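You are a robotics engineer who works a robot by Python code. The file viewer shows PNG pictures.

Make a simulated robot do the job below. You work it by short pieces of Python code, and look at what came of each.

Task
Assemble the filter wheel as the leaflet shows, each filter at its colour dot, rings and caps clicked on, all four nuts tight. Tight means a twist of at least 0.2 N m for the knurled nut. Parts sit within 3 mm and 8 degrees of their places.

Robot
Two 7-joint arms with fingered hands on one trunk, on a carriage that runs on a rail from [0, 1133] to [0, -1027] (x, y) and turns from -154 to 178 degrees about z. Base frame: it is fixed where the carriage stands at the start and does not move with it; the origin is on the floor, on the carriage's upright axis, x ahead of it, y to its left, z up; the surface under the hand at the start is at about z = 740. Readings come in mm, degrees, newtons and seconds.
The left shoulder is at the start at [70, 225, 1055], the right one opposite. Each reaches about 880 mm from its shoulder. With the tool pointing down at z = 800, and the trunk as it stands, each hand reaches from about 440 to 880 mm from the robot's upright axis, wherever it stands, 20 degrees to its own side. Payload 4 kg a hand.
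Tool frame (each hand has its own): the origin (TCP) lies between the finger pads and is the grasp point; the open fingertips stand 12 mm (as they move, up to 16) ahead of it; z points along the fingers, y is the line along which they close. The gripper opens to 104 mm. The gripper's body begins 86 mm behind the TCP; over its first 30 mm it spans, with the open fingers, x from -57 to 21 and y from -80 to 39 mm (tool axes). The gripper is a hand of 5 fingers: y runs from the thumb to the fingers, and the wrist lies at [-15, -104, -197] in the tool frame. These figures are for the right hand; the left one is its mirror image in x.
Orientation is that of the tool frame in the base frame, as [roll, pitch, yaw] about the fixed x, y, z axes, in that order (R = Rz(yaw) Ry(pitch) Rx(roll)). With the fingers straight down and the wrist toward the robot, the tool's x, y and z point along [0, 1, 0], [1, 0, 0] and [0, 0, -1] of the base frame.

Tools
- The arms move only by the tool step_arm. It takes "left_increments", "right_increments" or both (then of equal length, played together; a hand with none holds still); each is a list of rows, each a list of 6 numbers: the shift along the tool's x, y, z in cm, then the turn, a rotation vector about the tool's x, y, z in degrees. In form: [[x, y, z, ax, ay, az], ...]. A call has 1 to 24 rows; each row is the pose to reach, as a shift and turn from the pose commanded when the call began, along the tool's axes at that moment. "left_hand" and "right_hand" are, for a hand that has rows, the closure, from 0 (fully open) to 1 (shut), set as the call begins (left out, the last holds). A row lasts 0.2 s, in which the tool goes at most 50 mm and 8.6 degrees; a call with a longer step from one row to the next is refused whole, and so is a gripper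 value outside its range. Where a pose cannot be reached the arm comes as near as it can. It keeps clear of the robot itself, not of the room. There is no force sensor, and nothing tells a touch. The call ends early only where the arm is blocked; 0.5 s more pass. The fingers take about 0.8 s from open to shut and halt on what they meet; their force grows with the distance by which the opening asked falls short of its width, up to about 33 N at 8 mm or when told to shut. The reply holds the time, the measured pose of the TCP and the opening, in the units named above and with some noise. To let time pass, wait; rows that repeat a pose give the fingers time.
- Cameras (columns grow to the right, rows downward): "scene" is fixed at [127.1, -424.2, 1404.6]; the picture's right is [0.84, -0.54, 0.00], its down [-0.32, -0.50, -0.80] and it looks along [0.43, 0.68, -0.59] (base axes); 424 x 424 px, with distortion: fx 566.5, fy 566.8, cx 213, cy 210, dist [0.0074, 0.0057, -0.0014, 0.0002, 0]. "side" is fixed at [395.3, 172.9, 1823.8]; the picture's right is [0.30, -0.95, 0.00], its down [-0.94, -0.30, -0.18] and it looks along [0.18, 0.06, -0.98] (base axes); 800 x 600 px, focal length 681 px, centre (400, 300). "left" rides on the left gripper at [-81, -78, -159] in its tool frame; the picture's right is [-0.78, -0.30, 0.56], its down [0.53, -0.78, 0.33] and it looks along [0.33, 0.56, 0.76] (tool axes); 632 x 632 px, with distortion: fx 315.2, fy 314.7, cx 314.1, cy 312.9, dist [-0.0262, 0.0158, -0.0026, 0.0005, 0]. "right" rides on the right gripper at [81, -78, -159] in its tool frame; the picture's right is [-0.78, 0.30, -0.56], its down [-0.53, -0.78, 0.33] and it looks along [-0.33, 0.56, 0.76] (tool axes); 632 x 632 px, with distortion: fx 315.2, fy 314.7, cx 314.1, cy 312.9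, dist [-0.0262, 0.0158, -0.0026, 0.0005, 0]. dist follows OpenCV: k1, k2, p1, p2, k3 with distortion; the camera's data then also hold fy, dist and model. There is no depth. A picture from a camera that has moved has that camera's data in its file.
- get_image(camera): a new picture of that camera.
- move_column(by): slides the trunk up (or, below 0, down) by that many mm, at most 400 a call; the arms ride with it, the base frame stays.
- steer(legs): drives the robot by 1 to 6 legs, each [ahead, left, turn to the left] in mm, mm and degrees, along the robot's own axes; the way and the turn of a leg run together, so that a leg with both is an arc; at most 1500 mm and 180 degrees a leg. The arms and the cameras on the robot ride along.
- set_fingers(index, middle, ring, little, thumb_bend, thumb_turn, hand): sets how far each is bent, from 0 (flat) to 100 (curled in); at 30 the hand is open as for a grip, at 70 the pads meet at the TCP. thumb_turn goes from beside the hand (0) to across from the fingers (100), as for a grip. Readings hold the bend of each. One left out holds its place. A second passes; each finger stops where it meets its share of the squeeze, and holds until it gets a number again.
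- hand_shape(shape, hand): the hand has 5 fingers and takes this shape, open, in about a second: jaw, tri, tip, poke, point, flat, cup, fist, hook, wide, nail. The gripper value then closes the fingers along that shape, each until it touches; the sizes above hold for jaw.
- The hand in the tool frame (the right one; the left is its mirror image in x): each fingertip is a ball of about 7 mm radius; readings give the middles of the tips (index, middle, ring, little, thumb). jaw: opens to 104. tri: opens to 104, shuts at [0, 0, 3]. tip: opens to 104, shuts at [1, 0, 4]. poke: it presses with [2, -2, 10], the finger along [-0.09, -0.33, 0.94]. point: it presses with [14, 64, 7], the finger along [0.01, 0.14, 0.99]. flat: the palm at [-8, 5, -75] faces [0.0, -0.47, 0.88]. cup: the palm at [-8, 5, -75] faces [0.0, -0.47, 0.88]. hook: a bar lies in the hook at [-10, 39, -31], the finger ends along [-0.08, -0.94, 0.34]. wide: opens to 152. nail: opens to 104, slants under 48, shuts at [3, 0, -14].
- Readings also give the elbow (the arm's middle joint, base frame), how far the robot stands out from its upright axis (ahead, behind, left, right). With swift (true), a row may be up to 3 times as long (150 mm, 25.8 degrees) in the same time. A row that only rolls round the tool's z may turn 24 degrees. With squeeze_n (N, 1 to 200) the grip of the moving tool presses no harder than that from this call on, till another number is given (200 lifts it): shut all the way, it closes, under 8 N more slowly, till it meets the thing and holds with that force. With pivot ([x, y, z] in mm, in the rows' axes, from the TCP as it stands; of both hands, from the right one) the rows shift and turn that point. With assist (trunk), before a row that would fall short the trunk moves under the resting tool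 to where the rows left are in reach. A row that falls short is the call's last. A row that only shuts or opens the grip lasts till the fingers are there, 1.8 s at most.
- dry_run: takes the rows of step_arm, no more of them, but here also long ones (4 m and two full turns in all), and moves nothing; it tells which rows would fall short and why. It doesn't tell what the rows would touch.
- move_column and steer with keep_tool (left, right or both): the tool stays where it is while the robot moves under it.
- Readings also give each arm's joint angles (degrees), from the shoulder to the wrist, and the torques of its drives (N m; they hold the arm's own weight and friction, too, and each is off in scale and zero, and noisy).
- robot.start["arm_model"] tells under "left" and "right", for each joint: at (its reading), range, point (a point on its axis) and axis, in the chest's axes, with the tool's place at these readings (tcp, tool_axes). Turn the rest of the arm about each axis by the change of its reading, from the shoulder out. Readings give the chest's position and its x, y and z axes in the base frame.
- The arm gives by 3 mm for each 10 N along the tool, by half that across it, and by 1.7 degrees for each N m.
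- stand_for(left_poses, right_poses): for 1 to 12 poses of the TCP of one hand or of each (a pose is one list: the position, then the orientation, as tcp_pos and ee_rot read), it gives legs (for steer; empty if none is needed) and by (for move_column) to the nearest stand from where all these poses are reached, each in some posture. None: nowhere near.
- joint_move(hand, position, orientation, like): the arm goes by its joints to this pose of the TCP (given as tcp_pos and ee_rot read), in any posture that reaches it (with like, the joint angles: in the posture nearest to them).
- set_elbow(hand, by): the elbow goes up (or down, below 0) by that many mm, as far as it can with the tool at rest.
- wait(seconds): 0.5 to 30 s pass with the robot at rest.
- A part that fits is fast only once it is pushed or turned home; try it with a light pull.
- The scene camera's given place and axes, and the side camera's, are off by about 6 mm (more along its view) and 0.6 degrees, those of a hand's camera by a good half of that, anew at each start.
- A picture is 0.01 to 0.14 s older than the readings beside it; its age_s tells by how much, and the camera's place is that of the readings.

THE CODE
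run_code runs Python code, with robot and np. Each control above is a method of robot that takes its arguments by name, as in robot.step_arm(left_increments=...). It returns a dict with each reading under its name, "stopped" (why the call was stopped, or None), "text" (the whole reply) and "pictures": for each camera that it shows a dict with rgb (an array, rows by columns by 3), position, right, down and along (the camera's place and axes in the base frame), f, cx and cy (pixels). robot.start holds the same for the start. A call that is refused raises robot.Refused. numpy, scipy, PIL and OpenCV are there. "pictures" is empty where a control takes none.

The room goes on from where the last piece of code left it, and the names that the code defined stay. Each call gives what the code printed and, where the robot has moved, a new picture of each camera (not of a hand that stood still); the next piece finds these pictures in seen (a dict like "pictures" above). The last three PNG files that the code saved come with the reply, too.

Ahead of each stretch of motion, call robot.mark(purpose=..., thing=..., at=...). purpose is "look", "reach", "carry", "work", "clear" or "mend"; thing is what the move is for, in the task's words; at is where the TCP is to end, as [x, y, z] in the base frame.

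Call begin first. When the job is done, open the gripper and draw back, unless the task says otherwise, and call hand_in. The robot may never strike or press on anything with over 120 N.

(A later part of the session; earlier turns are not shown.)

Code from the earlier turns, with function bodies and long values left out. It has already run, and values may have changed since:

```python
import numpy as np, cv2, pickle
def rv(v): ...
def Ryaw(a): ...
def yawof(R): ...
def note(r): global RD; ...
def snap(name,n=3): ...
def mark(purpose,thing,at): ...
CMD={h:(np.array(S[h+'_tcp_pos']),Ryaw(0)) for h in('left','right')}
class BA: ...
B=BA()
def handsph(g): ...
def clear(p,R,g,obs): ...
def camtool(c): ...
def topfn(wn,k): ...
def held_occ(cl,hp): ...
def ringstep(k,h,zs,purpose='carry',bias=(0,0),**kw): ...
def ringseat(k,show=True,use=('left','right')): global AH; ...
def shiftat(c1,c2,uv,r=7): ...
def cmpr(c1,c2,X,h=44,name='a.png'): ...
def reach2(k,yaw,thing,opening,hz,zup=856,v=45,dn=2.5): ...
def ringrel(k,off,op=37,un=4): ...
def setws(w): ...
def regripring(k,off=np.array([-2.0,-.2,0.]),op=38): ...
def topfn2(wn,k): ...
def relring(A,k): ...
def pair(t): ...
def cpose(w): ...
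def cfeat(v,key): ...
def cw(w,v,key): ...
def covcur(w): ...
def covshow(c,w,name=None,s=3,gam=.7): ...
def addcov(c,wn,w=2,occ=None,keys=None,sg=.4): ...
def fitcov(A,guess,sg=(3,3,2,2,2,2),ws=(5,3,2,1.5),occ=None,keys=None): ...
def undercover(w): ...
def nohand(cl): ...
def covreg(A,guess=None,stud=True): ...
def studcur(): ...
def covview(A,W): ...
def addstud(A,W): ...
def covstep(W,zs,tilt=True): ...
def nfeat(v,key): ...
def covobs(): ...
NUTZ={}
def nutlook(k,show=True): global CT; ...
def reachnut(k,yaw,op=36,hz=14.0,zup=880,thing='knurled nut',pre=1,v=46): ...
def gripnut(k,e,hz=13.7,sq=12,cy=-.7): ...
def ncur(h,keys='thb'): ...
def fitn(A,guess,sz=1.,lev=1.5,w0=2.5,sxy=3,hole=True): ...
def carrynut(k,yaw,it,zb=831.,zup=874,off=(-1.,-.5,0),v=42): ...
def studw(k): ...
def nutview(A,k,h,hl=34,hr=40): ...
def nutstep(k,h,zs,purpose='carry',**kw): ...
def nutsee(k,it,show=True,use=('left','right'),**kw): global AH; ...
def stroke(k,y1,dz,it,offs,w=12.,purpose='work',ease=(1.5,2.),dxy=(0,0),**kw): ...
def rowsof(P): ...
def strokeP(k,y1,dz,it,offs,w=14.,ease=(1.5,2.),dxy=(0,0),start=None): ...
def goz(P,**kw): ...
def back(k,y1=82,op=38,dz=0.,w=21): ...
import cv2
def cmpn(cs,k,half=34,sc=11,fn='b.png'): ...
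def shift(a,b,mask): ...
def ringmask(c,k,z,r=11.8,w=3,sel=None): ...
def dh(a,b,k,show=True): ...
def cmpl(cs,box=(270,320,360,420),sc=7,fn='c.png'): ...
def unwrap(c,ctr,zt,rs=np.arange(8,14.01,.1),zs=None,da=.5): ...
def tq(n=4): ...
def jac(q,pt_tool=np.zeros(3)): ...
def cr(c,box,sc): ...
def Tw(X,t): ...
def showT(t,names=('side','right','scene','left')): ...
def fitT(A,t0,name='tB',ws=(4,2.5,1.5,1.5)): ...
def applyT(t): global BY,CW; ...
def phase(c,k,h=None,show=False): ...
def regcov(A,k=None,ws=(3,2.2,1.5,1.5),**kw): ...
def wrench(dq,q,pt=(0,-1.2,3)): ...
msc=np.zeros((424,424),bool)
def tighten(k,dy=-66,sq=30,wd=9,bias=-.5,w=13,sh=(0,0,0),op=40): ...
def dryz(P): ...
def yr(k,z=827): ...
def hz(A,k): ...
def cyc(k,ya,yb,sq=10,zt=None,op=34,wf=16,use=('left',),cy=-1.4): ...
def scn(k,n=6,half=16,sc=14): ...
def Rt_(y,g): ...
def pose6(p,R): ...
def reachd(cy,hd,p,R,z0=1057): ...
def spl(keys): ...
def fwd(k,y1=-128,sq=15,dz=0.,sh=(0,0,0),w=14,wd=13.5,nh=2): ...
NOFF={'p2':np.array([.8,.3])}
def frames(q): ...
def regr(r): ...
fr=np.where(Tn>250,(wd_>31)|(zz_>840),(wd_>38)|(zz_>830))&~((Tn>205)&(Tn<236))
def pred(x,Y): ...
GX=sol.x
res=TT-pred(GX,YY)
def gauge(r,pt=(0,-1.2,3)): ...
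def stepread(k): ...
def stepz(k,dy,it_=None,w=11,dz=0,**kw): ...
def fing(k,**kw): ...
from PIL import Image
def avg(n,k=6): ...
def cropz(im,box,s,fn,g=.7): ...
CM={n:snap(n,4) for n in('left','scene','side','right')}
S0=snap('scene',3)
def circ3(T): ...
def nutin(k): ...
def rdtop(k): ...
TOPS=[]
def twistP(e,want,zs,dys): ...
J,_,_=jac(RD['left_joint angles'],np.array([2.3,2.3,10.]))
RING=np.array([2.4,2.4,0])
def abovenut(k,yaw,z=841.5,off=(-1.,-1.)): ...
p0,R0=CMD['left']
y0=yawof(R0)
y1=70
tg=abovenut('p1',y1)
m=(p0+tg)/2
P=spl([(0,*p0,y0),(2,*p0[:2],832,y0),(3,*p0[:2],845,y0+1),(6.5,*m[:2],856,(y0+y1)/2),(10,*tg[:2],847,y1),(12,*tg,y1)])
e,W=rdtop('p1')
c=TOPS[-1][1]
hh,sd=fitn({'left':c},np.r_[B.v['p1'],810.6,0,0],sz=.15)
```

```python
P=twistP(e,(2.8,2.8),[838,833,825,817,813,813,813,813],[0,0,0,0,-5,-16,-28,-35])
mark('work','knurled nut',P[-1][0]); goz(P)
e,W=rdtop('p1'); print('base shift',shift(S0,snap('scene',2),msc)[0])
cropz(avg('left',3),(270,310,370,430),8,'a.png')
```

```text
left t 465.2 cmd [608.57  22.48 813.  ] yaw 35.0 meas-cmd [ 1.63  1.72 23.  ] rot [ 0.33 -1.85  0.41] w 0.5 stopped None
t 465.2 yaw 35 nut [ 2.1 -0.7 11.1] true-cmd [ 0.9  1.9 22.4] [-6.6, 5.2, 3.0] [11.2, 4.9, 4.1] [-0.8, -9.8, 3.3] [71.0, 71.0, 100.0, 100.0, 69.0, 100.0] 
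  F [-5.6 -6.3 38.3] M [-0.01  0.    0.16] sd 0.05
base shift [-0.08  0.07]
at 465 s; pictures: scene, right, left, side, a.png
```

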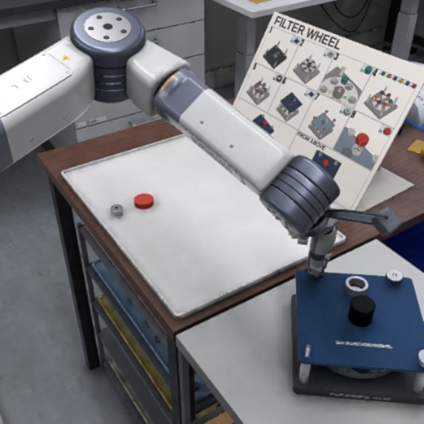

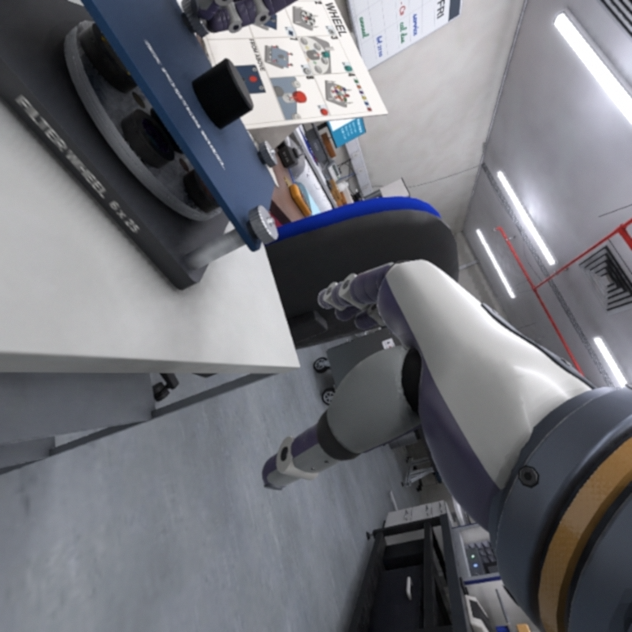

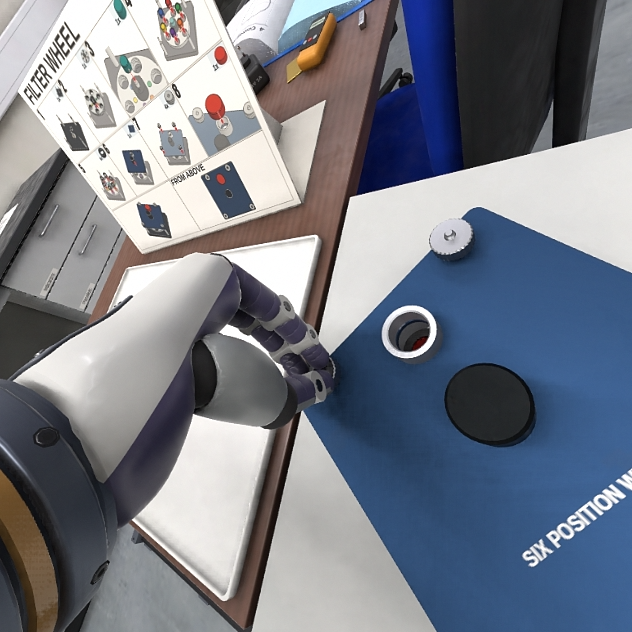

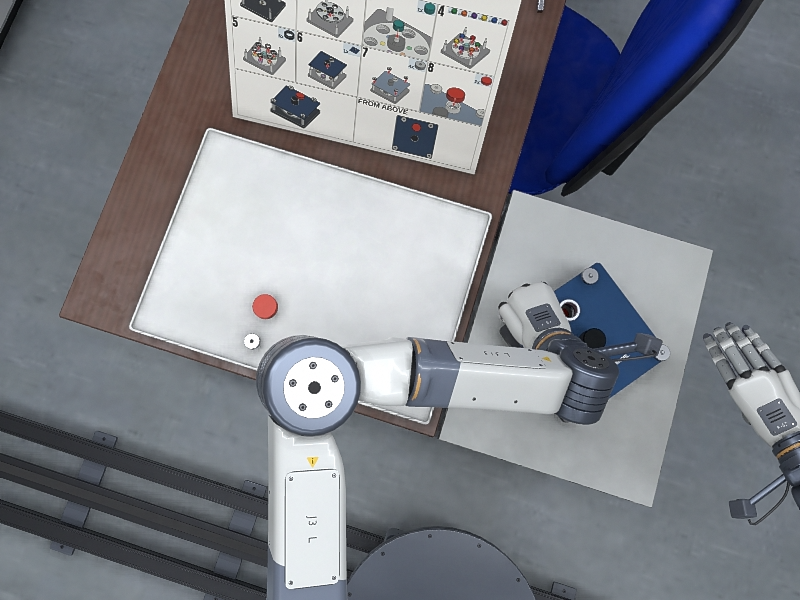

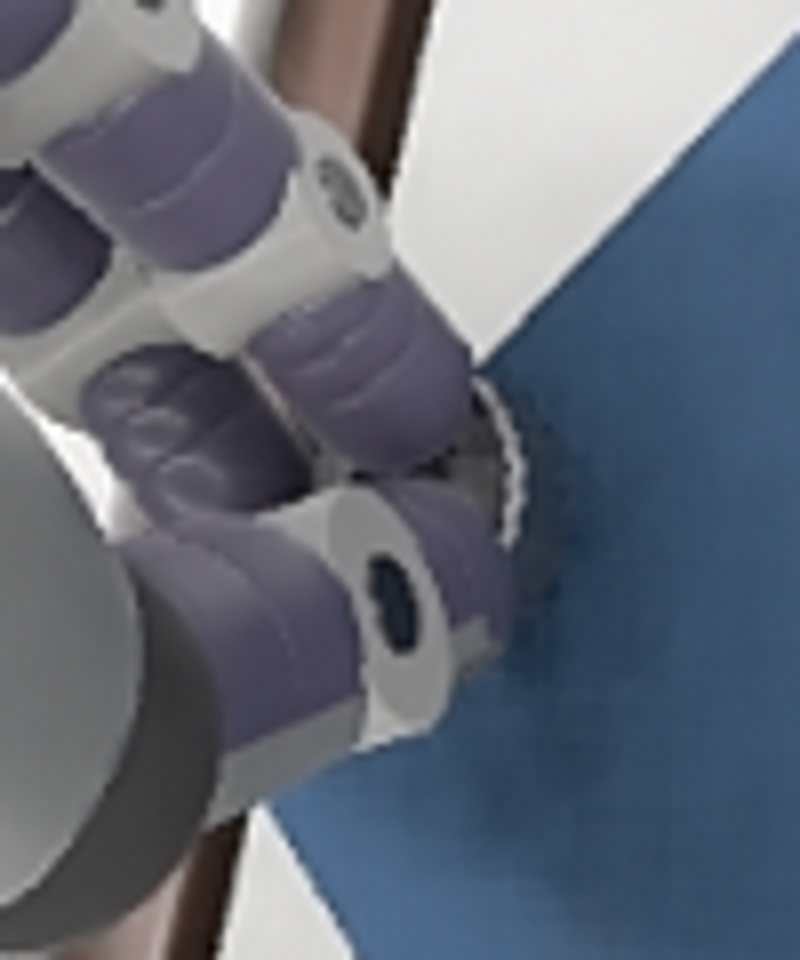

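```python
P=twistP((2.8,2.8),(2.8,2.8),[812,812,812],[-6,-16,-22])
mark('work','knurled nut',P[-1][0]); goz(P)
e,W=rdtop('p1'); print('base shift',shift(S0,snap('scene',2),msc)[0])
def aboutnut(r,e):
    o=[]
    for pt in [(e[0],e[1],10),(e[0]-4,e[1],10),(e[0]+4,e[1],10)]:
        W,s=gauge(r,pt=pt); D=np.array(e[:2])-pt[:2]; o.append(round(W[5]-(D[0]*W[1]-D[1]*W[0])/1000,2))
    return o
print(aboutnut(RD,e))
cropz(avg('left',3),(270,310,370,430),8,'a.png')
```

```text
left t 466.4 cmd [607.16  23.02 812.  ] yaw 13.0 meas-cmd [ 2.54  0.98 23.4 ] rot [-0.17 -1.89  0.61] w 1.3 stopped None
t 466.4 yaw 13 nut [ 2.1 -0.7 10.8] true-cmd [ 1.8  0.9 23.2] [-5.8, 5.0, 2.7] [11.5, 6.2, 3.0] [0.1, -9.5, 3.6] [71.0, 71.0, 100.0, 100.0, 68.0, 100.0] 
  F [-7.8 -2.4 39. ] M [-0.01  0.02  0.04] sd 0.05
base shift [0.02 0.05]
[np.float64(0.06), np.float64(-0.02), np.float64(0.13)]
at 466 s; pictures: scene, left, side, a.png
```

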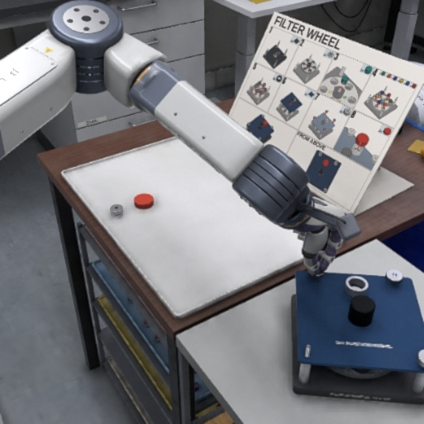

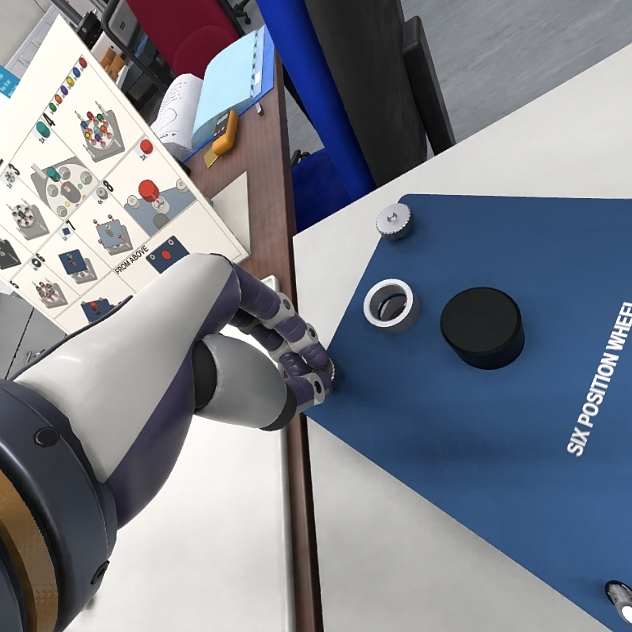

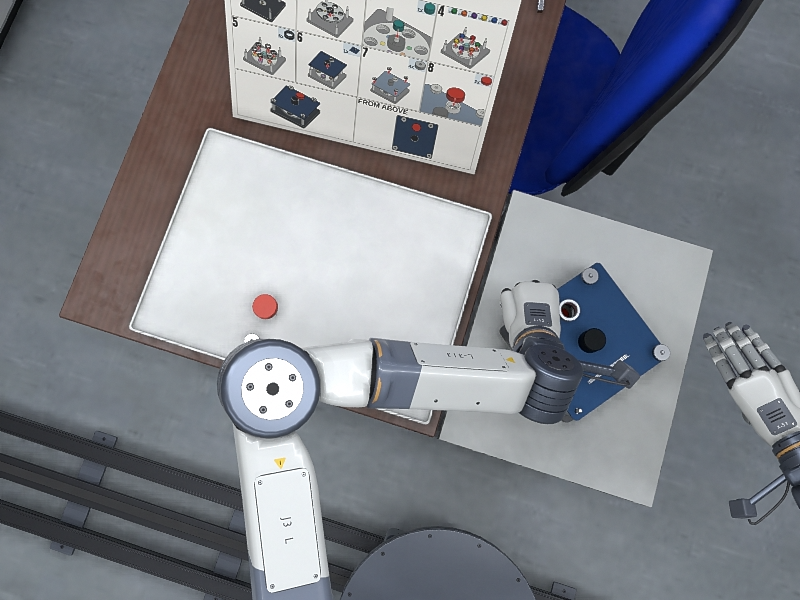

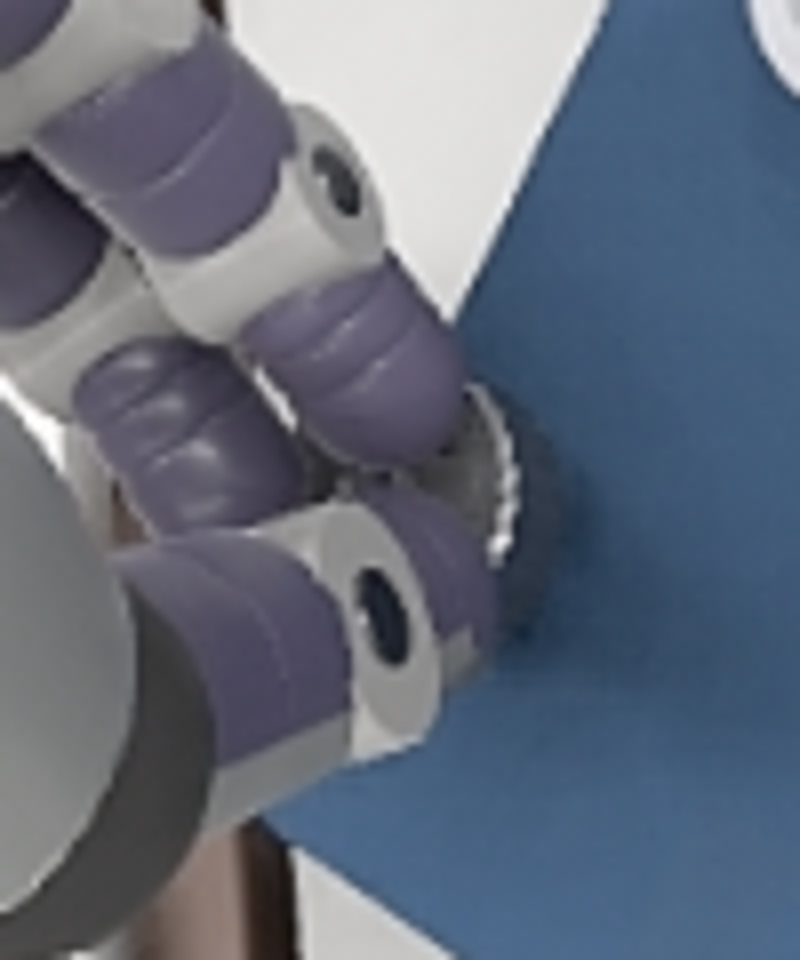

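```python
Lprev=avg('left',4)
P=twistP((2.8,2.8),(2.8,2.8),[812]*4,[-5,-15,-25,-30]); P=[(p+np.array([0,2.,0])*min(1,(i+1)/3),R) for i,(p,R) in enumerate(P)]
mark('work','knurled nut',P[-1][0]); goz(P)
e,W=rdtop('p1'); print('base shift',shift(S0,snap('scene',2),msc)[0]); print(aboutnut(RD,e))
Lnow=avg('left',4); cropz(np.hstack([Lprev[:,300:350],Lnow[:,300:350]]),(0,345,100,400),12,'a.png')
```

```text
left t 467.7 cmd [605.76  26.52 812.  ] yaw -17.0 meas-cmd [ 2.64 -0.52 25.4 ] rot [-1.07 -2.18  0.71] w 0.0 stopped None
t 467.7 yaw -17 nut [-0.8 -1.3 12.7] true-cmd [ 3.3 -0.1 25. ] [-6.1, 4.7, 4.7] [11.0, 9.4, 3.7] [3.6, -2.6, 1.0] [69.0, 68.0, 100.0, 100.0, 72.0, 100.0] 
  F [-7.1 -4.9 39.5] M [0.01 0.03 0.2 ] sd 0.05
base shift [-0.06  0.06]
[np.float64(0.14), np.float64(0.05), np.float64(0.22)]
at 468 s; pictures: scene, left, side, a.png
```

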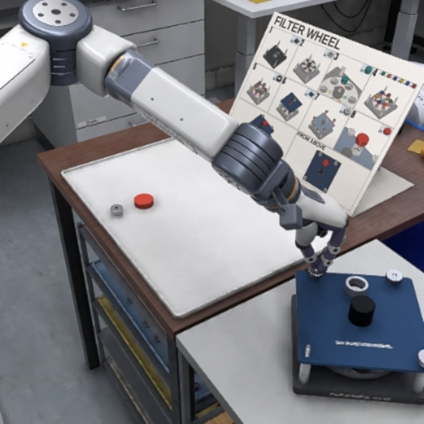

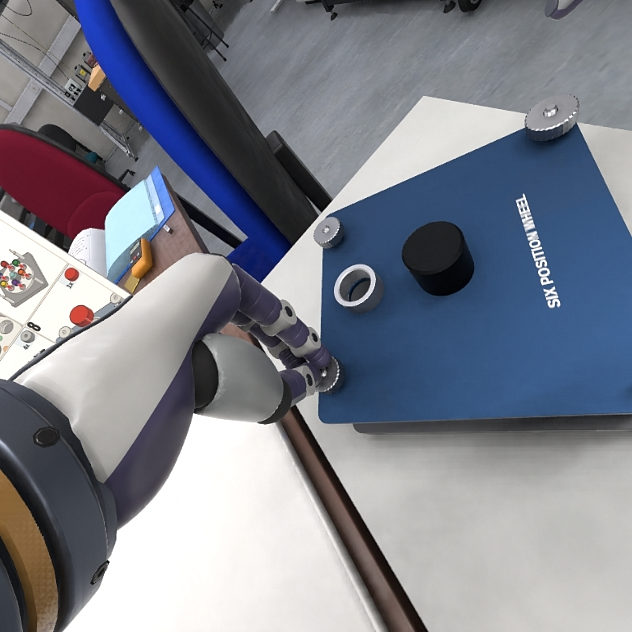

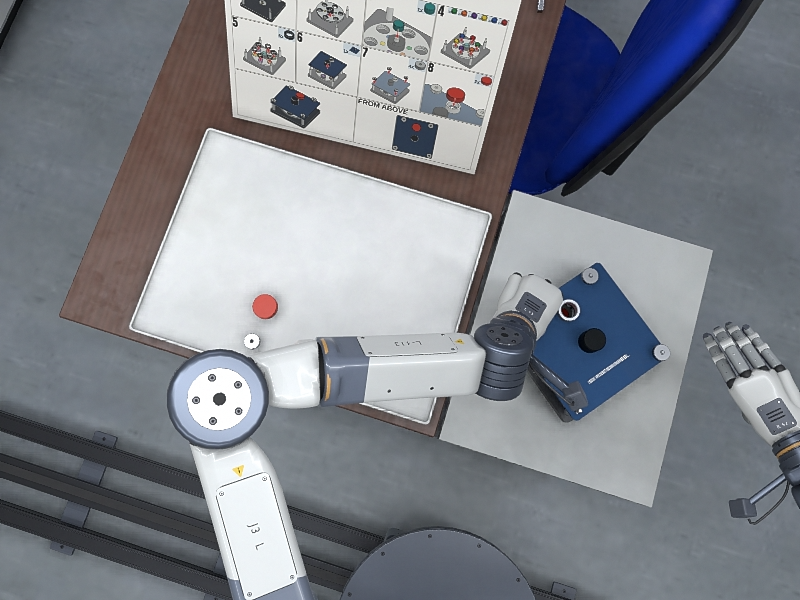

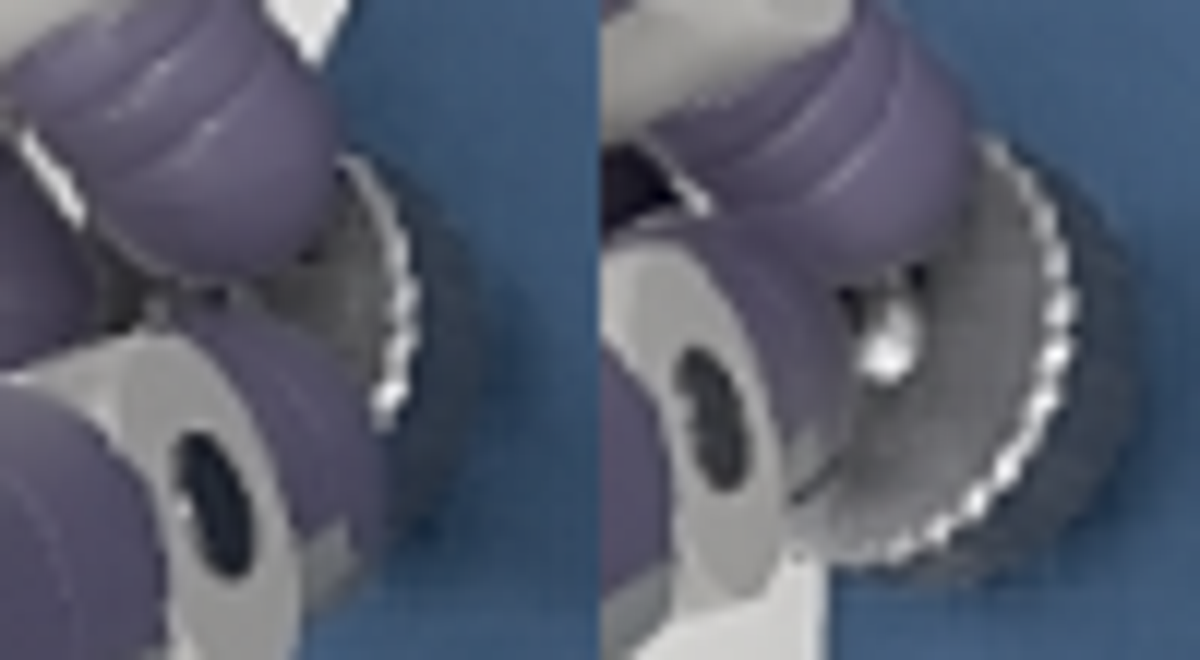

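```python
ims=[]
for (r,c),k in zip(TOPS,['p2']*3+['p1']*4):
    B.setc(c); p,R=camtool(c)
    try:
        hh,sd=fitn({'left':c},np.r_[B.v[k]+NOFF.get(k,0),810.6,0,0],sz=.1); ph,a_,u=phase(c,k,hh)
        print(r['time_s'],k,'yaw %.1f'%yawof(R),'ph %.1f (%.1f)'%(ph,a_),(hh[:2]-B.v[k]).round(1),'in tool',(R.T@(hh[:3]-p)).round(1))
        ims.append(u)
    except Exception as ex: print(ex)
im=np.vstack(ims); Image.fromarray((255*(np.clip(im,0,255)/255)**.7).astype(np.uint8)).resize((1440*1,im.shape[0]*2),Image.BICUBIC).save('a.png')
```

```text
457.1 p2 yaw 49.9 ph 8.7 (1.4) [ 0.4 -0.3] in tool [ 1.1  1.6 30.2]
458.6 p2 yaw 50.2 ph 7.1 (2.0) [2.3 0.6] in tool [ 0.7  2.7 25.9]
460.4 p2 yaw 20.7 ph 4.1 (8.8) [ 0.5 -0.8] in tool [-0.9 -3.5 23.7]
463.1 p1 yaw 69.7 ph 1.4 (0.4) [-1.1 -0.3] in tool [ 3.1  1.4 30.7]
465.2 p1 yaw 35.2 ph 0.9 (4.5) [ 1.3 -0.6] in tool [ 1.1 -0.4 24.8]
466.4 p1 yaw 13.6 ph 10.8 (5.7) [ 1.3 -0.7] in tool [ 1.2 -0.1 24.6]
467.7 p1 yaw -16.3 ph 11.2 (3.5) [-0.9  0.1] in tool [-0.8 -2.7 26.3]
at 468 s; pictures: a.png
```

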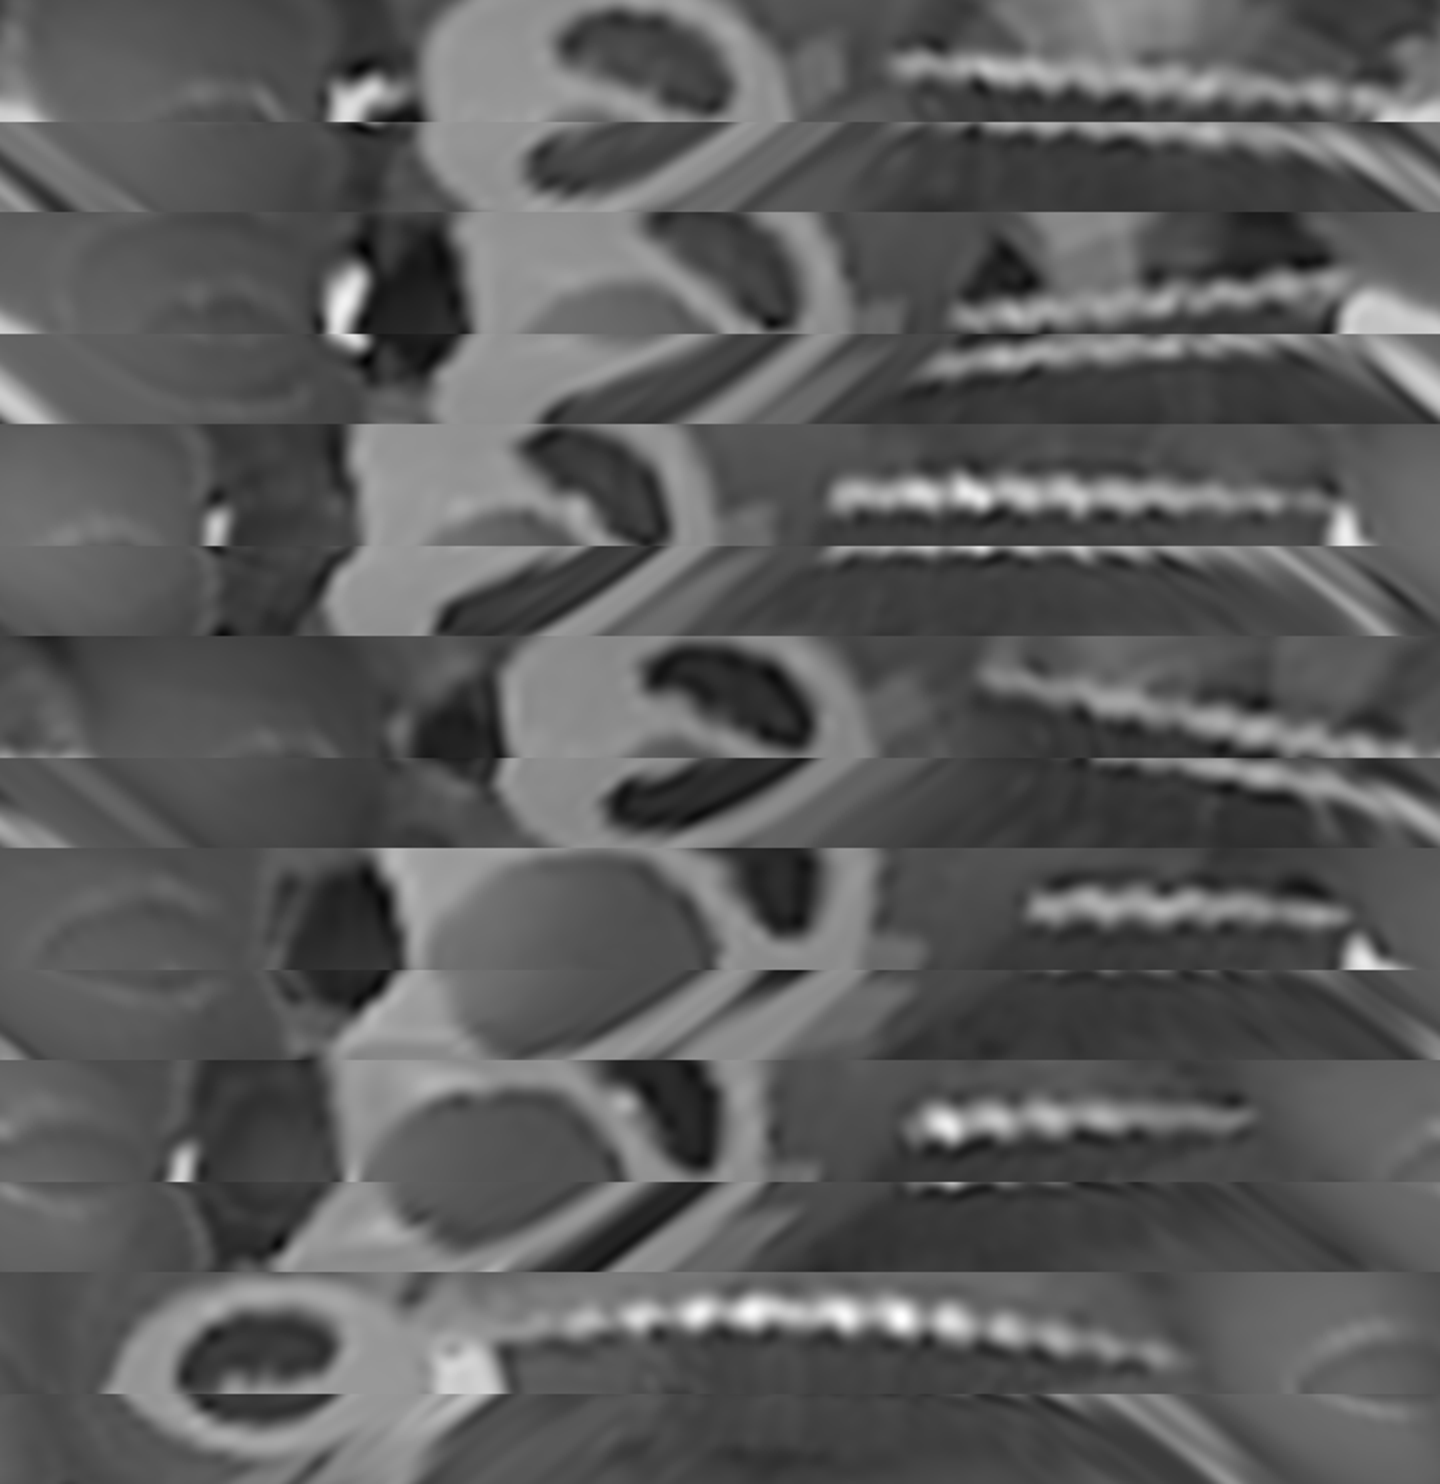

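```python
from scipy.optimize import nnls
from scipy.spatial.transform import Rotation as Rot
A_=[];b_=[]
for r,c in TOPS:
    B.setc(c); p,R=camtool(c); pc,Rc=c.rd['cmd']['left']
    W,_=gauge(r,pt=(2.3,2.3,10)); Jp,_,_=jac(r['left_joint angles'],np.array([2.3,2.3,10.])); tau=Jp@W
    J0,_,_=jac(r['left_joint angles'],np.zeros(3))
    dx=np.r_[Rc.T@(p-pc-np.array([-.9,-.9,-.4]))/1000,Rot.from_matrix(Rc.T@R).as_rotvec()]
    print(r['time_s'],(dx[:3]*1000).round(1),np.degrees(dx[3:]).round(2),tau.round(1),r['chest position'],r['chest axes'][2])
    if W[2]>10:
        wt=np.r_[[1/.0008]*3,[1/np.radians(.2)]*3]
        A_.append((-J0.T*tau)*wt[:,None]); b_.append(dx*wt)
A_=np.vstack(A_); b_=np.concatenate(b_)
pr=np.radians([.05,.05,.08,.08,.2,.3,.6]); A2=np.vstack([A_,np.diag(1/pr)]); b2=np.r_[b_,np.ones(7)]
CJ,rn=nnls(A2,b2); print(np.degrees(CJ).round(3),rn); print((A_@CJ-b_).reshape(-1,6).round(1))
```

```text
457.1 [-0.7  0.3  0.3] [-0.16 -0.14  0.12] [-0.1 -0.  -0.   0.   0.   0.  -0. ] [-0.2, -55.8, 1066.9] [0.0, 0.0, 1.0]
458.6 [  0.6   0.8 -12.9] [-0.56 -0.62 -0.24] [-12.8  -0.7  -4.1   1.2   2.3   0.8  -0.2] [-2.7, -56.7, 1063.2] [-0.0031, 0.0001, 1.0]
460.4 [  3.6   4.6 -24.8] [-1.96 -0.61 -0.72] [-24.2  -6.6  -9.8   5.4   5.2   1.8  -0.4] [-4.8, -55.5, 1063.6] [-0.0048, 0.0012, 1.0]
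463.1 [ 0.4  0.  -0.2] [-0.39 -0.17  0.29] [-0.3 -0.1 -0.2  0.  -0.   0.1 -0.1] [-0.8, -56.8, 1064.2] [0.0, 0.0, 1.0]
465.2 [  1.3   3.1 -22.8] [-1.83 -1.04 -0.17] [-20.2  -4.3  -9.4   4.8   4.3   3.4  -0.3] [-4.4, -56.7, 1060.7] [-0.005, 0.0005, 1.0]
466.4 [  1.2   3.  -23.6] [-1.86 -0.53 -0.64] [-20.1  -4.2 -11.4   4.4   4.1   2.3  -0.1] [-5.2, -56.6, 1064.4] [-0.0047, 0.0005, 1.0]
467.7 [  2.    3.8 -25.4] [-2.35 -0.38 -0.66] [-22.   -4.1 -15.2   6.6   4.1  -0.4  -0.2] [-4.0, -55.8, 1062.1] [-0.0042, 0.0007, 1.0]
[0.08 0.05 0.05 0.   0.   0.44 0.  ] 20.20300591416893
[[-4.3  2.1  0.6  0.2 -0.8  0. ]
 [-5.5  6.3  0.4  1.3 -1.1 -0.3]
 [-2.9  6.3  5.1  0.3  2.4 -3.8]
 [-2.2  6.9  5.8 -0.1  0.5 -0.3]
 [-4.4  8.7  4.1 -0.8 -0.   3.8]]
at 468 s; pictures: none, as the robot has not moved
```

```python
A_=[];b_=[]
wt=np.r_[[1/.0008]*3,[1/np.radians(.2)]*3]
CC=np.r_[.15e-3,.15e-3,.3e-3,[np.radians(1.7)]*3]
def trunkJ(p,R):
    # two lean axes at the floor under the carriage
    o=np.array([0,-56.,0]); return np.array([np.r_[R.T@np.cross(a,(p-o)/1000),R.T@a] for a in np.eye(3)[:2]])
for r,c in TOPS:
    B.setc(c); p,R=camtool(c); pc,Rc=c.rd['cmd']['left']
    W,_=gauge(r,pt=(2.3,2.3,10))
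    if W[2]<10: continue
    W0=np.r_[W[:3],W[3:]+np.cross(np.array([2.3,2.3,10])/1000,W[:3])]
    J0,_,_=jac(r['left_joint angles'],np.zeros(3)); Jt=trunkJ(p,R); tau=J0@W0; tt=Jt@W0
    dx=np.r_[Rc.T@(p-pc-np.array([-.9,-.9,-.4]))/1000,Rot.from_matrix(Rc.T@R).as_rotvec()-np.radians([-.27,-.15,.2])]
    print(tt.round(1),np.array(r['chest axes'][2])[:2])
    A_.append(np.c_[-J0.T*tau,-Jt.T@tt,-CC*W0*[1,1,0,0,0,0],-CC*W0*[0,0,1,0,0,0],-CC*W0*[0,0,0,1,1,1]]*wt[:,None]); b_.append(dx*wt)
A_=np.vstack(A_); b_=np.concatenate(b_)
pr=np.r_[np.radians([.03,.03,.04,.04,.1,.15,.3]),2.6e-4,1,1,1]; sg=np.r_[pr[:7],.3e-4,.5,.5,.3]
CJ,rn=nnls(np.vstack([A_,np.diag(1/sg)]),np.r_[b_,pr/sg]); print(np.degrees(CJ[:8]).round(3),CJ[8:],rn); print((A_@CJ-b_).reshape(-1,6).round(1))
```

```text
[ 0.7 14.6] [-0.  0.]
[ 7.1 25.3] [-0.  0.]
[ 3.5 23. ] [-0.01  0.  ]
[ 3.6 24.5] [-0.  0.]
[ 1.8 20. ] [-0.  0.]
[0.03 0.03 0.04 0.07 0.12 0.11 0.26 0.01] [0.67 0.96 0.72] 5.314807117183107
[[ 0.3 -0.7 -0.2 -1.1 -0.4  1.1]
 [ 0.7 -0.2 -0.8  0.5 -0.6 -1.5]
 [-0.2  0.2  0.2  1.1  0.5 -1.6]
 [ 0.3 -0.9  0.  -0.1 -0.3  2.1]
 [-0.5  1.5  0.6  0.3  1.9  1.6]]
at 468 s; pictures: none, as the robot has not moved
```

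```python
def give(q,p,R,W,pt):
    """displacement (tool frame; mm, deg) of the TCP when the hand exerts W at tool point pt"""
    W0=np.r_[W[:3],W[3:]+np.cross(np.array(pt)/1000,W[:3])]; J0,_,_=jac(q,np.zeros(3)); Jt=trunkJ(p,R)
    d=-(J0.T@(CJ[:7]*(J0@W0))+CJ[7]*Jt.T@(Jt@W0)+CC*np.r_[CJ[8],CJ[8],CJ[9],[CJ[10]]*3]*W0); return d[:3]*1000,np.degrees(d[3:])
p0,R0=CMD['left']; y0=yawof(R0); y1=-10
tg=np.r_[B.v['p1']-(Ryaw(y1)@[0,100,0])[:2],850]
P=spl([(0,*p0,y0),(2,*p0[:2],834,y0),(3,*p0[:2],846,y0),(5.5,*((p0+tg)/2)[:2],853,(y0+y1)/2),(8,*tg,y1)])
print(min(clear(p,R,9,covobs()) for p,R in P[2:]))
mark('reach','knurled nut',tg); goz(P)
r=robot.hand_shape(shape='flat',hand='left'); note(r); print(r['left_fingertips'],r['left_bend'],r['left_joint angles'])
```

```text
(np.float64(9.7), 'p1s')
left t 469.9 cmd [509.62  43.11 850.  ] yaw -10.0 meas-cmd [-0.82 -2.61  0.4 ] rot [-0.05 -0.3  -0.  ] w 1.1 stopped None
[[-10.9, 93.7, -21.1], [11.5, 101.2, -13.5], [32.9, 88.9, -15.9], [55.7, 69.1, -28.4], [-46.3, 54.2, -46.5]] [3.0, 4.0, 8.0, 11.0, 32.0, 6.0] [110.9, 51.0, -117.1, 129.4, 54.6, -66.7, 86.4]
at 471 s; pictures: scene, left, side
```

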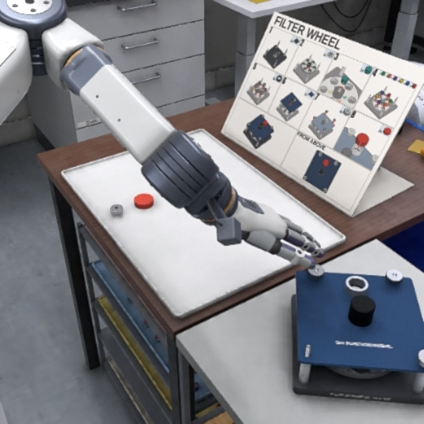

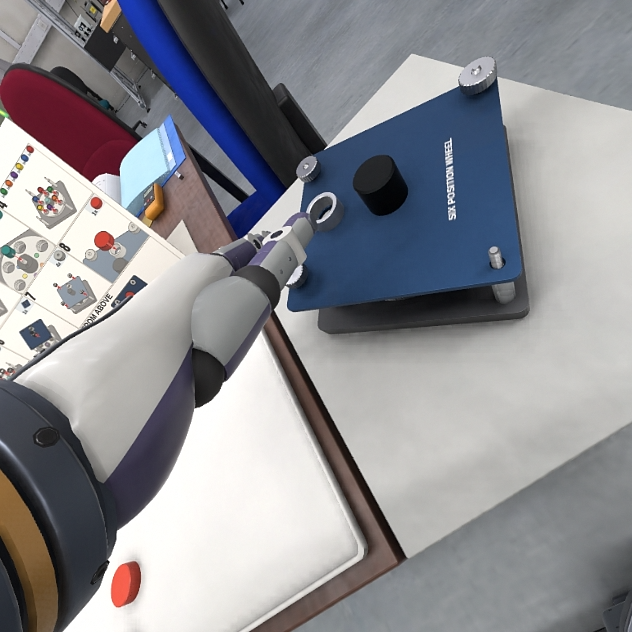

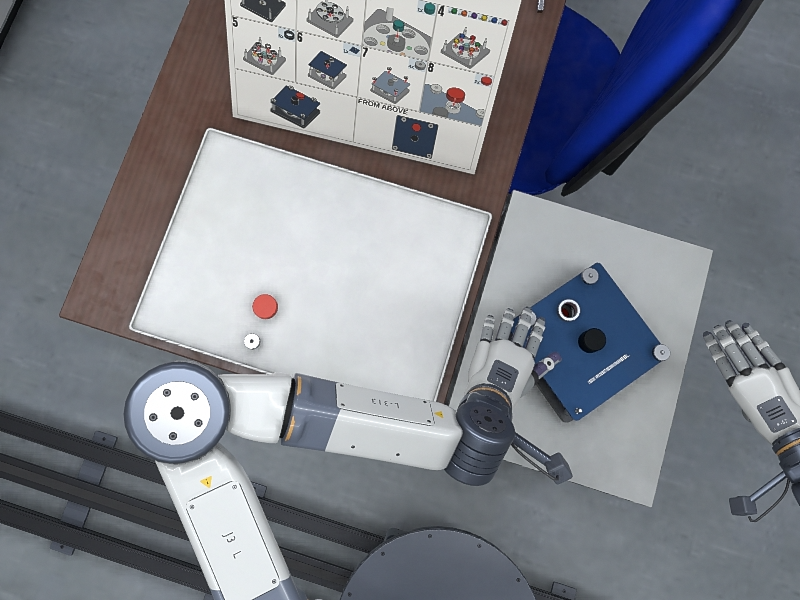

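```python
R_=avg('right',3); cropz(R_,(300,240,420,340),8,'a.png')
L_=avg('left',3); cropz(L_,(200,200,320,300),8,'b.png')
cropz(CM['left'].rgb.astype(float),(220,250,340,350),8,'c.png')
print(robot.start.keys())
```

```text
dict_keys(['stopped', 'text', 'time_s', 'left_tcp_pos', 'left_ee_rot', 'left_gripper_width', 'left_shape', 'left_bend', 'left_fingertips', 'left_joint angles', 'left_joint torques', 'left_elbow', 'right_tcp_pos', 'right_ee_rot', 'right_gripper_width', 'right_shape', 'right_bend', 'right_fingertips', 'right_joint angles', 'right_joint torques', 'right_elbow', 'trunk travel left (down, up)', 'robot x, y, heading', 'stands out', 'chest position', 'chest axes', 'pictures', 'arm_model'])
at 471 s; pictures: a.png, b.png, c.png
```

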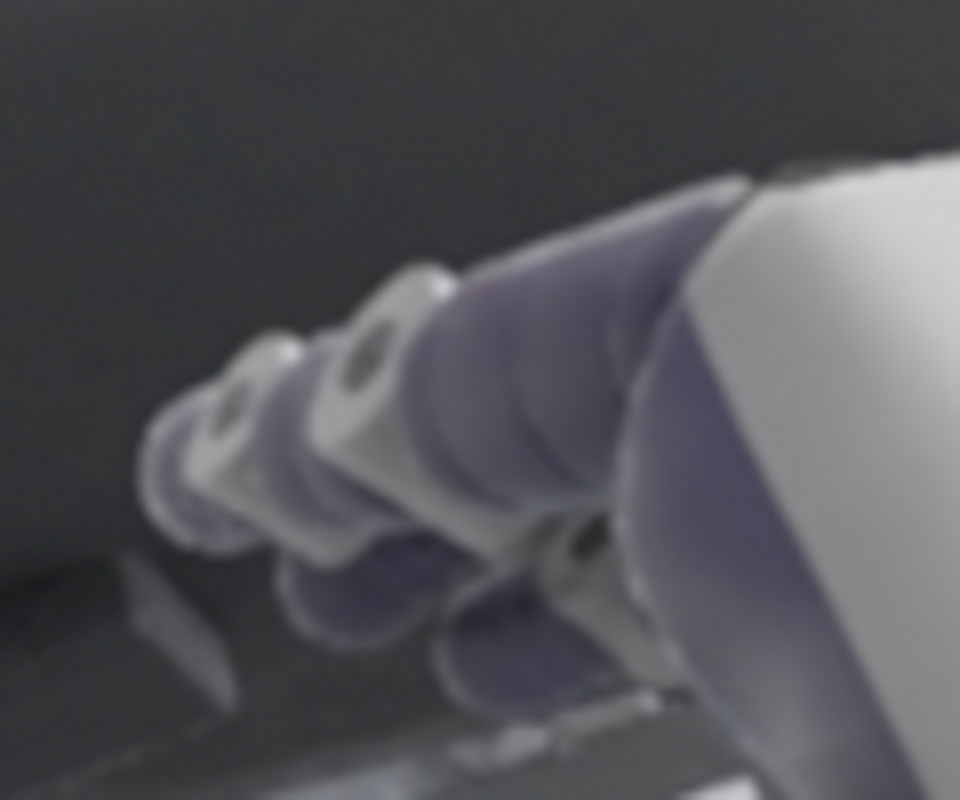

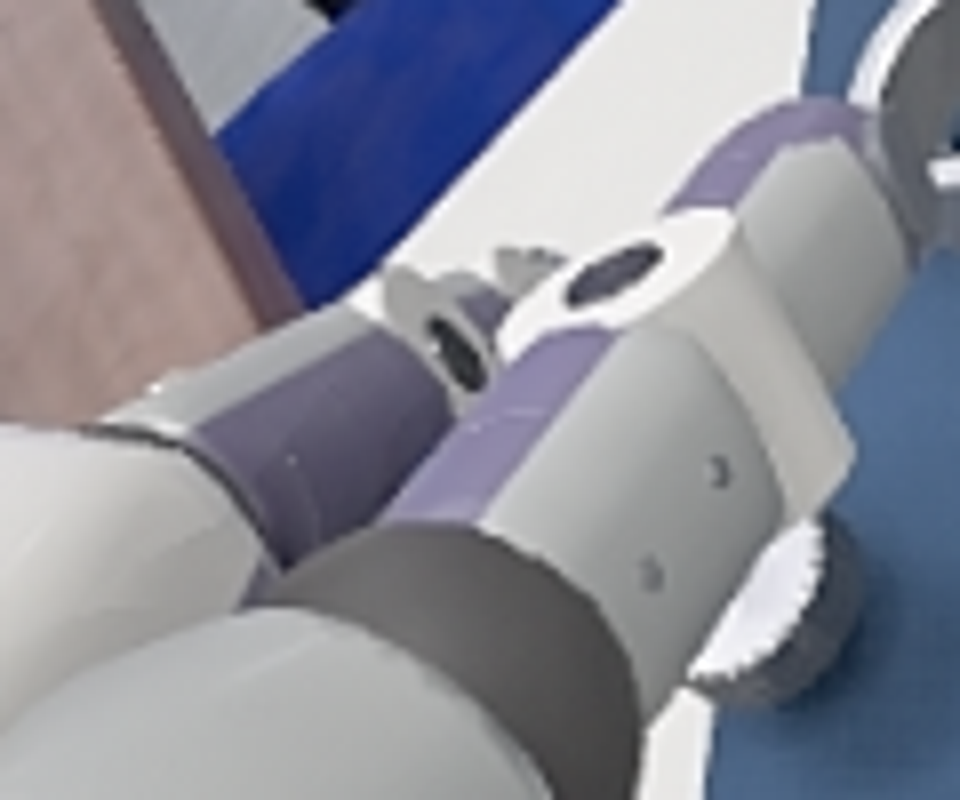

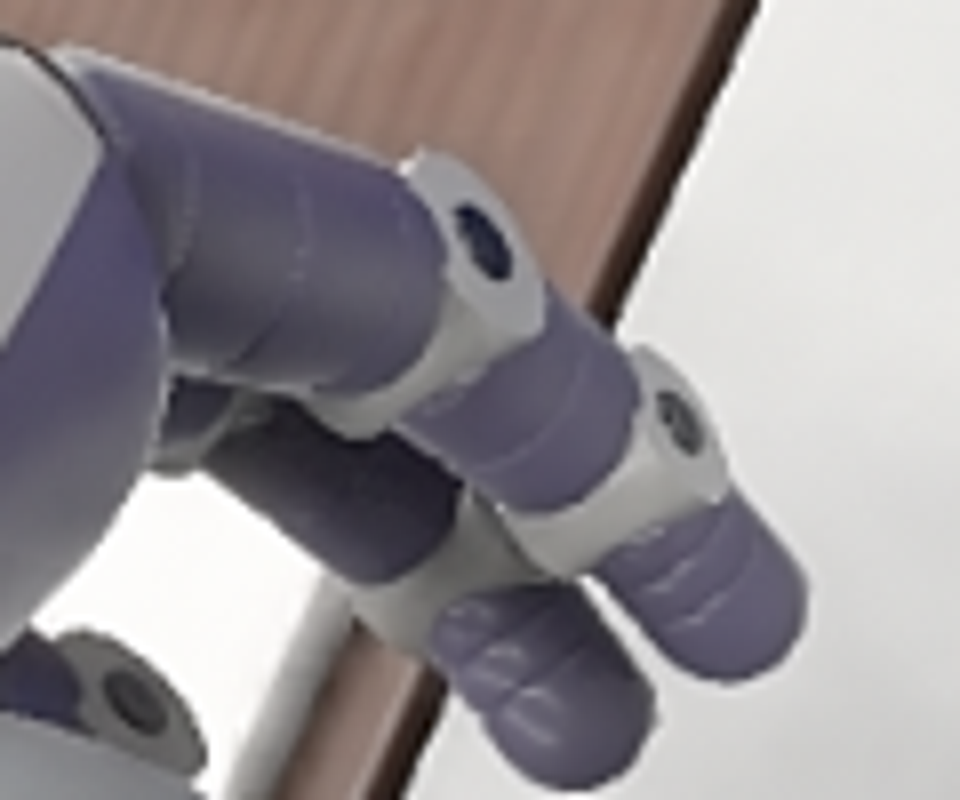

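```python
K_=np.array([[315.2,0,314.1],[0,314.7,312.9],[0,0,1]]); D_=np.array([-.0262,.0158,-.0026,.0005,0])
def bp(u,x,side):
    s=-1 if side=='left' else 1
    n=cv2.undistortPoints(np.array([[u]],float)-.5,K_,D_)[0,0]
    if side=='left': o=np.array([-81,-78,-159.]); r_,d_,a_=np.array([-.78,-.30,.56]),np.array([.53,-.78,.33]),np.array([.33,.56,.76])
    else: o=np.array([81,-78,-159.]); r_,d_,a_=np.array([-.78,.30,-.56]),np.array([-.53,-.78,.33]),np.array([-.33,.56,.76])
    v=a_+n[0]*r_+n[1]*d_; return o+v*(x-o[0])/v[0]
def resid_tip(u,T,side): return bp(u,T[0],side)-T
print('tip check 53',bp((220+725/8,250+600/8),-7.2,'left'),' 30',bp((300+215/8,240+470/8),5.6,'right'))
for off in (7.5,8.5):
    print('30',bp((346,284.75),5.6+off+1,'right'),bp((328.75,291),5.6+off,'right'))
    print('53',bp((280.4,280.1),-7.2-off-1,'left'),bp((305,302.9),-7.2-off,'left'))
    print('3',bp((257.25,244.1),-9-off-1,'left'))
```

```text
tip check 53 [-7.2  31.87 -1.88]  30 [ 5.6  58.55  3.35]
30 [ 14.1   44.99 -33.53] [ 13.1   52.48 -11.42]
53 [-15.7   44.93 -38.03] [-14.7   39.41 -14.61]
3 [-17.5   62.52 -54.42]
30 [ 15.1   43.15 -35.4 ] [ 14.1   50.56 -13.59]
53 [-16.7   43.05 -39.88] [-15.7   37.64 -16.78]
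3 [-18.5   60.31 -56.06]
at 471 s; pictures: none, as the robot has not moved
```

```python
print(handsph(20).round(0))
def Rtl(psi,t=52,rho=3.5): return Ryaw(psi)@rv([rho,0,0])@rv([0,t,0])
PC=np.array([0,0,3.6])
def tpose(k,psi,zb=820.8,t=52,rho=3.5,pc=None,d=(0,0,0)):
    R=Rtl(psi,t,rho); return np.r_[B.v[k]+NOFF.get(k,0),zb]+np.array(d,float)-R@(PC if pc is None else pc),R
def tipsph(g):
    S=[]
    for a,b,r0,r1 in [((0,g,4),(-1,g+8,-14),7,10),((-1,g+8,-14),(-3,g+18,-38),10,11),((-3,g+18,-38),(-6,28,-80),11,14),((0,-g,3),(-1,-g-4,-20),7,11),((-1,-g-4,-20),(-5,-g-12,-55),11,15),((-5,-g-12,-55),(-5,-45,-100),15,22),((-6,28,-80),(0,-20,-130),15,25),((15,-50,-140),(15,-104,-197),38,48),((-81,-78,-159),(-91,-95,-182),24,24),((-88,-92,-178),(-20,-90,-190),8,8)]:
        for s in np.linspace(0,1,4): S.append([*(np.array(a)*(1-s)+np.array(b)*s),r0*(1-s)+r1*s])
    return np.array(S)
def cleart(p,R,g,obs,skip=1):
    H=tipsph(g); X=H[:,:3]@R.T+p; out=[]
    for nm,xy,r,zt in obs:
        dr=np.linalg.norm(X[:,:2]-xy,axis=1)-r; dz=X[:,2]-zt
        d=np.where((dr>0)&(dz>0),np.hypot(dr,dz),np.maximum(dr,dz))-H[:,3]; out.append((round(float(d.min()),1),nm))
    return min(out)
for k in ['p1','p2','p3','p4']:
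    row=[]
    for psi in range(-10,-171,-20):
        p,R=tpose(k,psi); P=[((CMD['left'][0]+p)/2+[0,0,40],Rtl((psi-10)/2,26)),(p,R)]
        t=robot.dry_run(left_increments=rowsof(P))['text']
        row.append((psi,'short' not in t,cleart(p,R,24,[o for o in covobs() if not o[0].startswith(k)])))
    print(k,row)
```

```text
[[  0. -21.   3.   8.]
 [  0. -23.  -2.   9.]
 [  0. -26.  -6.   9.]
 [  0. -28. -11.  10.]
 [  0. -30. -15.  10.]
 [  0. -30. -15.  10.]
 [  0. -32. -21.  11.]
 [  0. -35. -28.  12.]
 [  0. -38. -34.  12.]
 [  0. -40. -40.  13.]
 [  0. -40. -40.  13.]
 [  0. -41. -49.  15.]
 [  0. -42. -58.  16.]
 [  0. -44. -66.  18.]
 [  0. -45. -75.  20.]
 [ -9.  18.   4.   7.]
 [ -9.  20.   0.   7.]
 [ -9.  22.  -3.   8.]
 [ -9.  24.  -6.   8.]
 [ -9.  26. -10.   8.]
 [ -9.  26. -10.   8.]
 [ -9.  29. -14.   8.]
 [ -9.  32. -19.   8.]
 [ -9.  34. -24.   9.]
 [ -9.  37. -28.   9.]
 [ -9.  37. -28.   9.]
 [ -9.  38. -36.   9.]
 [ -9.  38. -44.   9.]
 [ -9.  39. -52.   9.]
 [ -9.  40. -60.   9.]
 [  9.  18.   4.   7.]
 [  9.  20.   0.   7.]
 [  9.  22.  -3.   8.]
 [  9.  24.  -6.   8.]
 [  9.  26. -10.   8.]
 [  9.  26. -10.   8.]
 [  9.  29. -14.   8.]
 [  9.  32. -19.   8.]
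 [  9.  34. -24.   9.]
 [  9.  37. -28.   9.]
 [  9.  37. -28.   9.]
 [  9.  38. -36.   9.]
 [  9.  38. -44.   9.]
 [  9.  39. -52.   9.]
 [  9.  40. -60.   9.]
 [ 25.  -7. -56.   8.]
 [ 25.  -3. -53.   8.]
 [ 25.   2. -50.   8.]
 [ 25.   6. -48.   8.]
 [ 25.  10. -45.   8.]
 [ 25.  10. -45.   8.]
 [ 25.  16. -47.   8.]
 [ 25.  21. -48.   8.]
 [ 25.  26. -50.   9.]
 [ 25.  32. -52.   9.]
 [ 36.  -8. -62.   8.]
 [ 36.  -4. -60.   8.]
 [ 37.   0. -57.   8.]
 [ 38.   4. -54.   8.]
 [ 38.   8. -52.   8.]
 [ 38.   8. -52.   8.]
 [ 38.  12. -54.   8.]
 [ 39.  17. -55.   8.]
 [ 40.  22. -56.   9.]
 [ 40.  26. -58.   9.]]
p1 [(-10, True, (3.4, 'port')), (-30, True, (0.4, 'port')), (-50, True, (5.1, 'port')), (-70, True, (14.1, 'port')), (-90, True, (21.5, 'port')), (-110, True, (28.5, 'port')), (-130, True, (36.7, 'port')), (-150, True, (44.9, 'port')), (-170, True, (37.5, 'port'))]
p2 [(-10, True, (15.6, 'port')), (-30, True, (10.7, 'port')), (-50, True, (7.3, 'port')), (-70, True, (7.4, 'port')), (-90, True, (12.0, 'knob')), (-110, True, (10.2, 'knob')), (-130, False, (10.5, 'port')), (-150, False, (2.4, 'port')), (-170, False, (0.1, 'port'))]
p3 [(-10, True, (76.3, 'knob')), (-30, True, (68.2, 'knob')), (-50, True, (61.5, 'knob')), (-70, True, (57.0, 'knob')), (-90, True, (44.3, 'p4s')), (-110, True, (29.0, 'knob')), (-130, True, (14.3, 'knob')), (-150, False, (13.2, 'knob')), (-170, False, (22.0, 'knob'))]
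p4 [(-10, True, (54.3, 'knob')), (-30, True, (63.1, 'knob')), (-50, True, (69.9, 'knob')), (-70, True, (78.0, 'knob')), (-90, True, (83.0, 'knob')), (-110, True, (74.7, 'knob')), (-130, True, (67.0, 'knob')), (-150, True, (61.1, 'knob')), (-170, True, (55.4, 'knob'))]
at 471 s; pictures: scene, side
```

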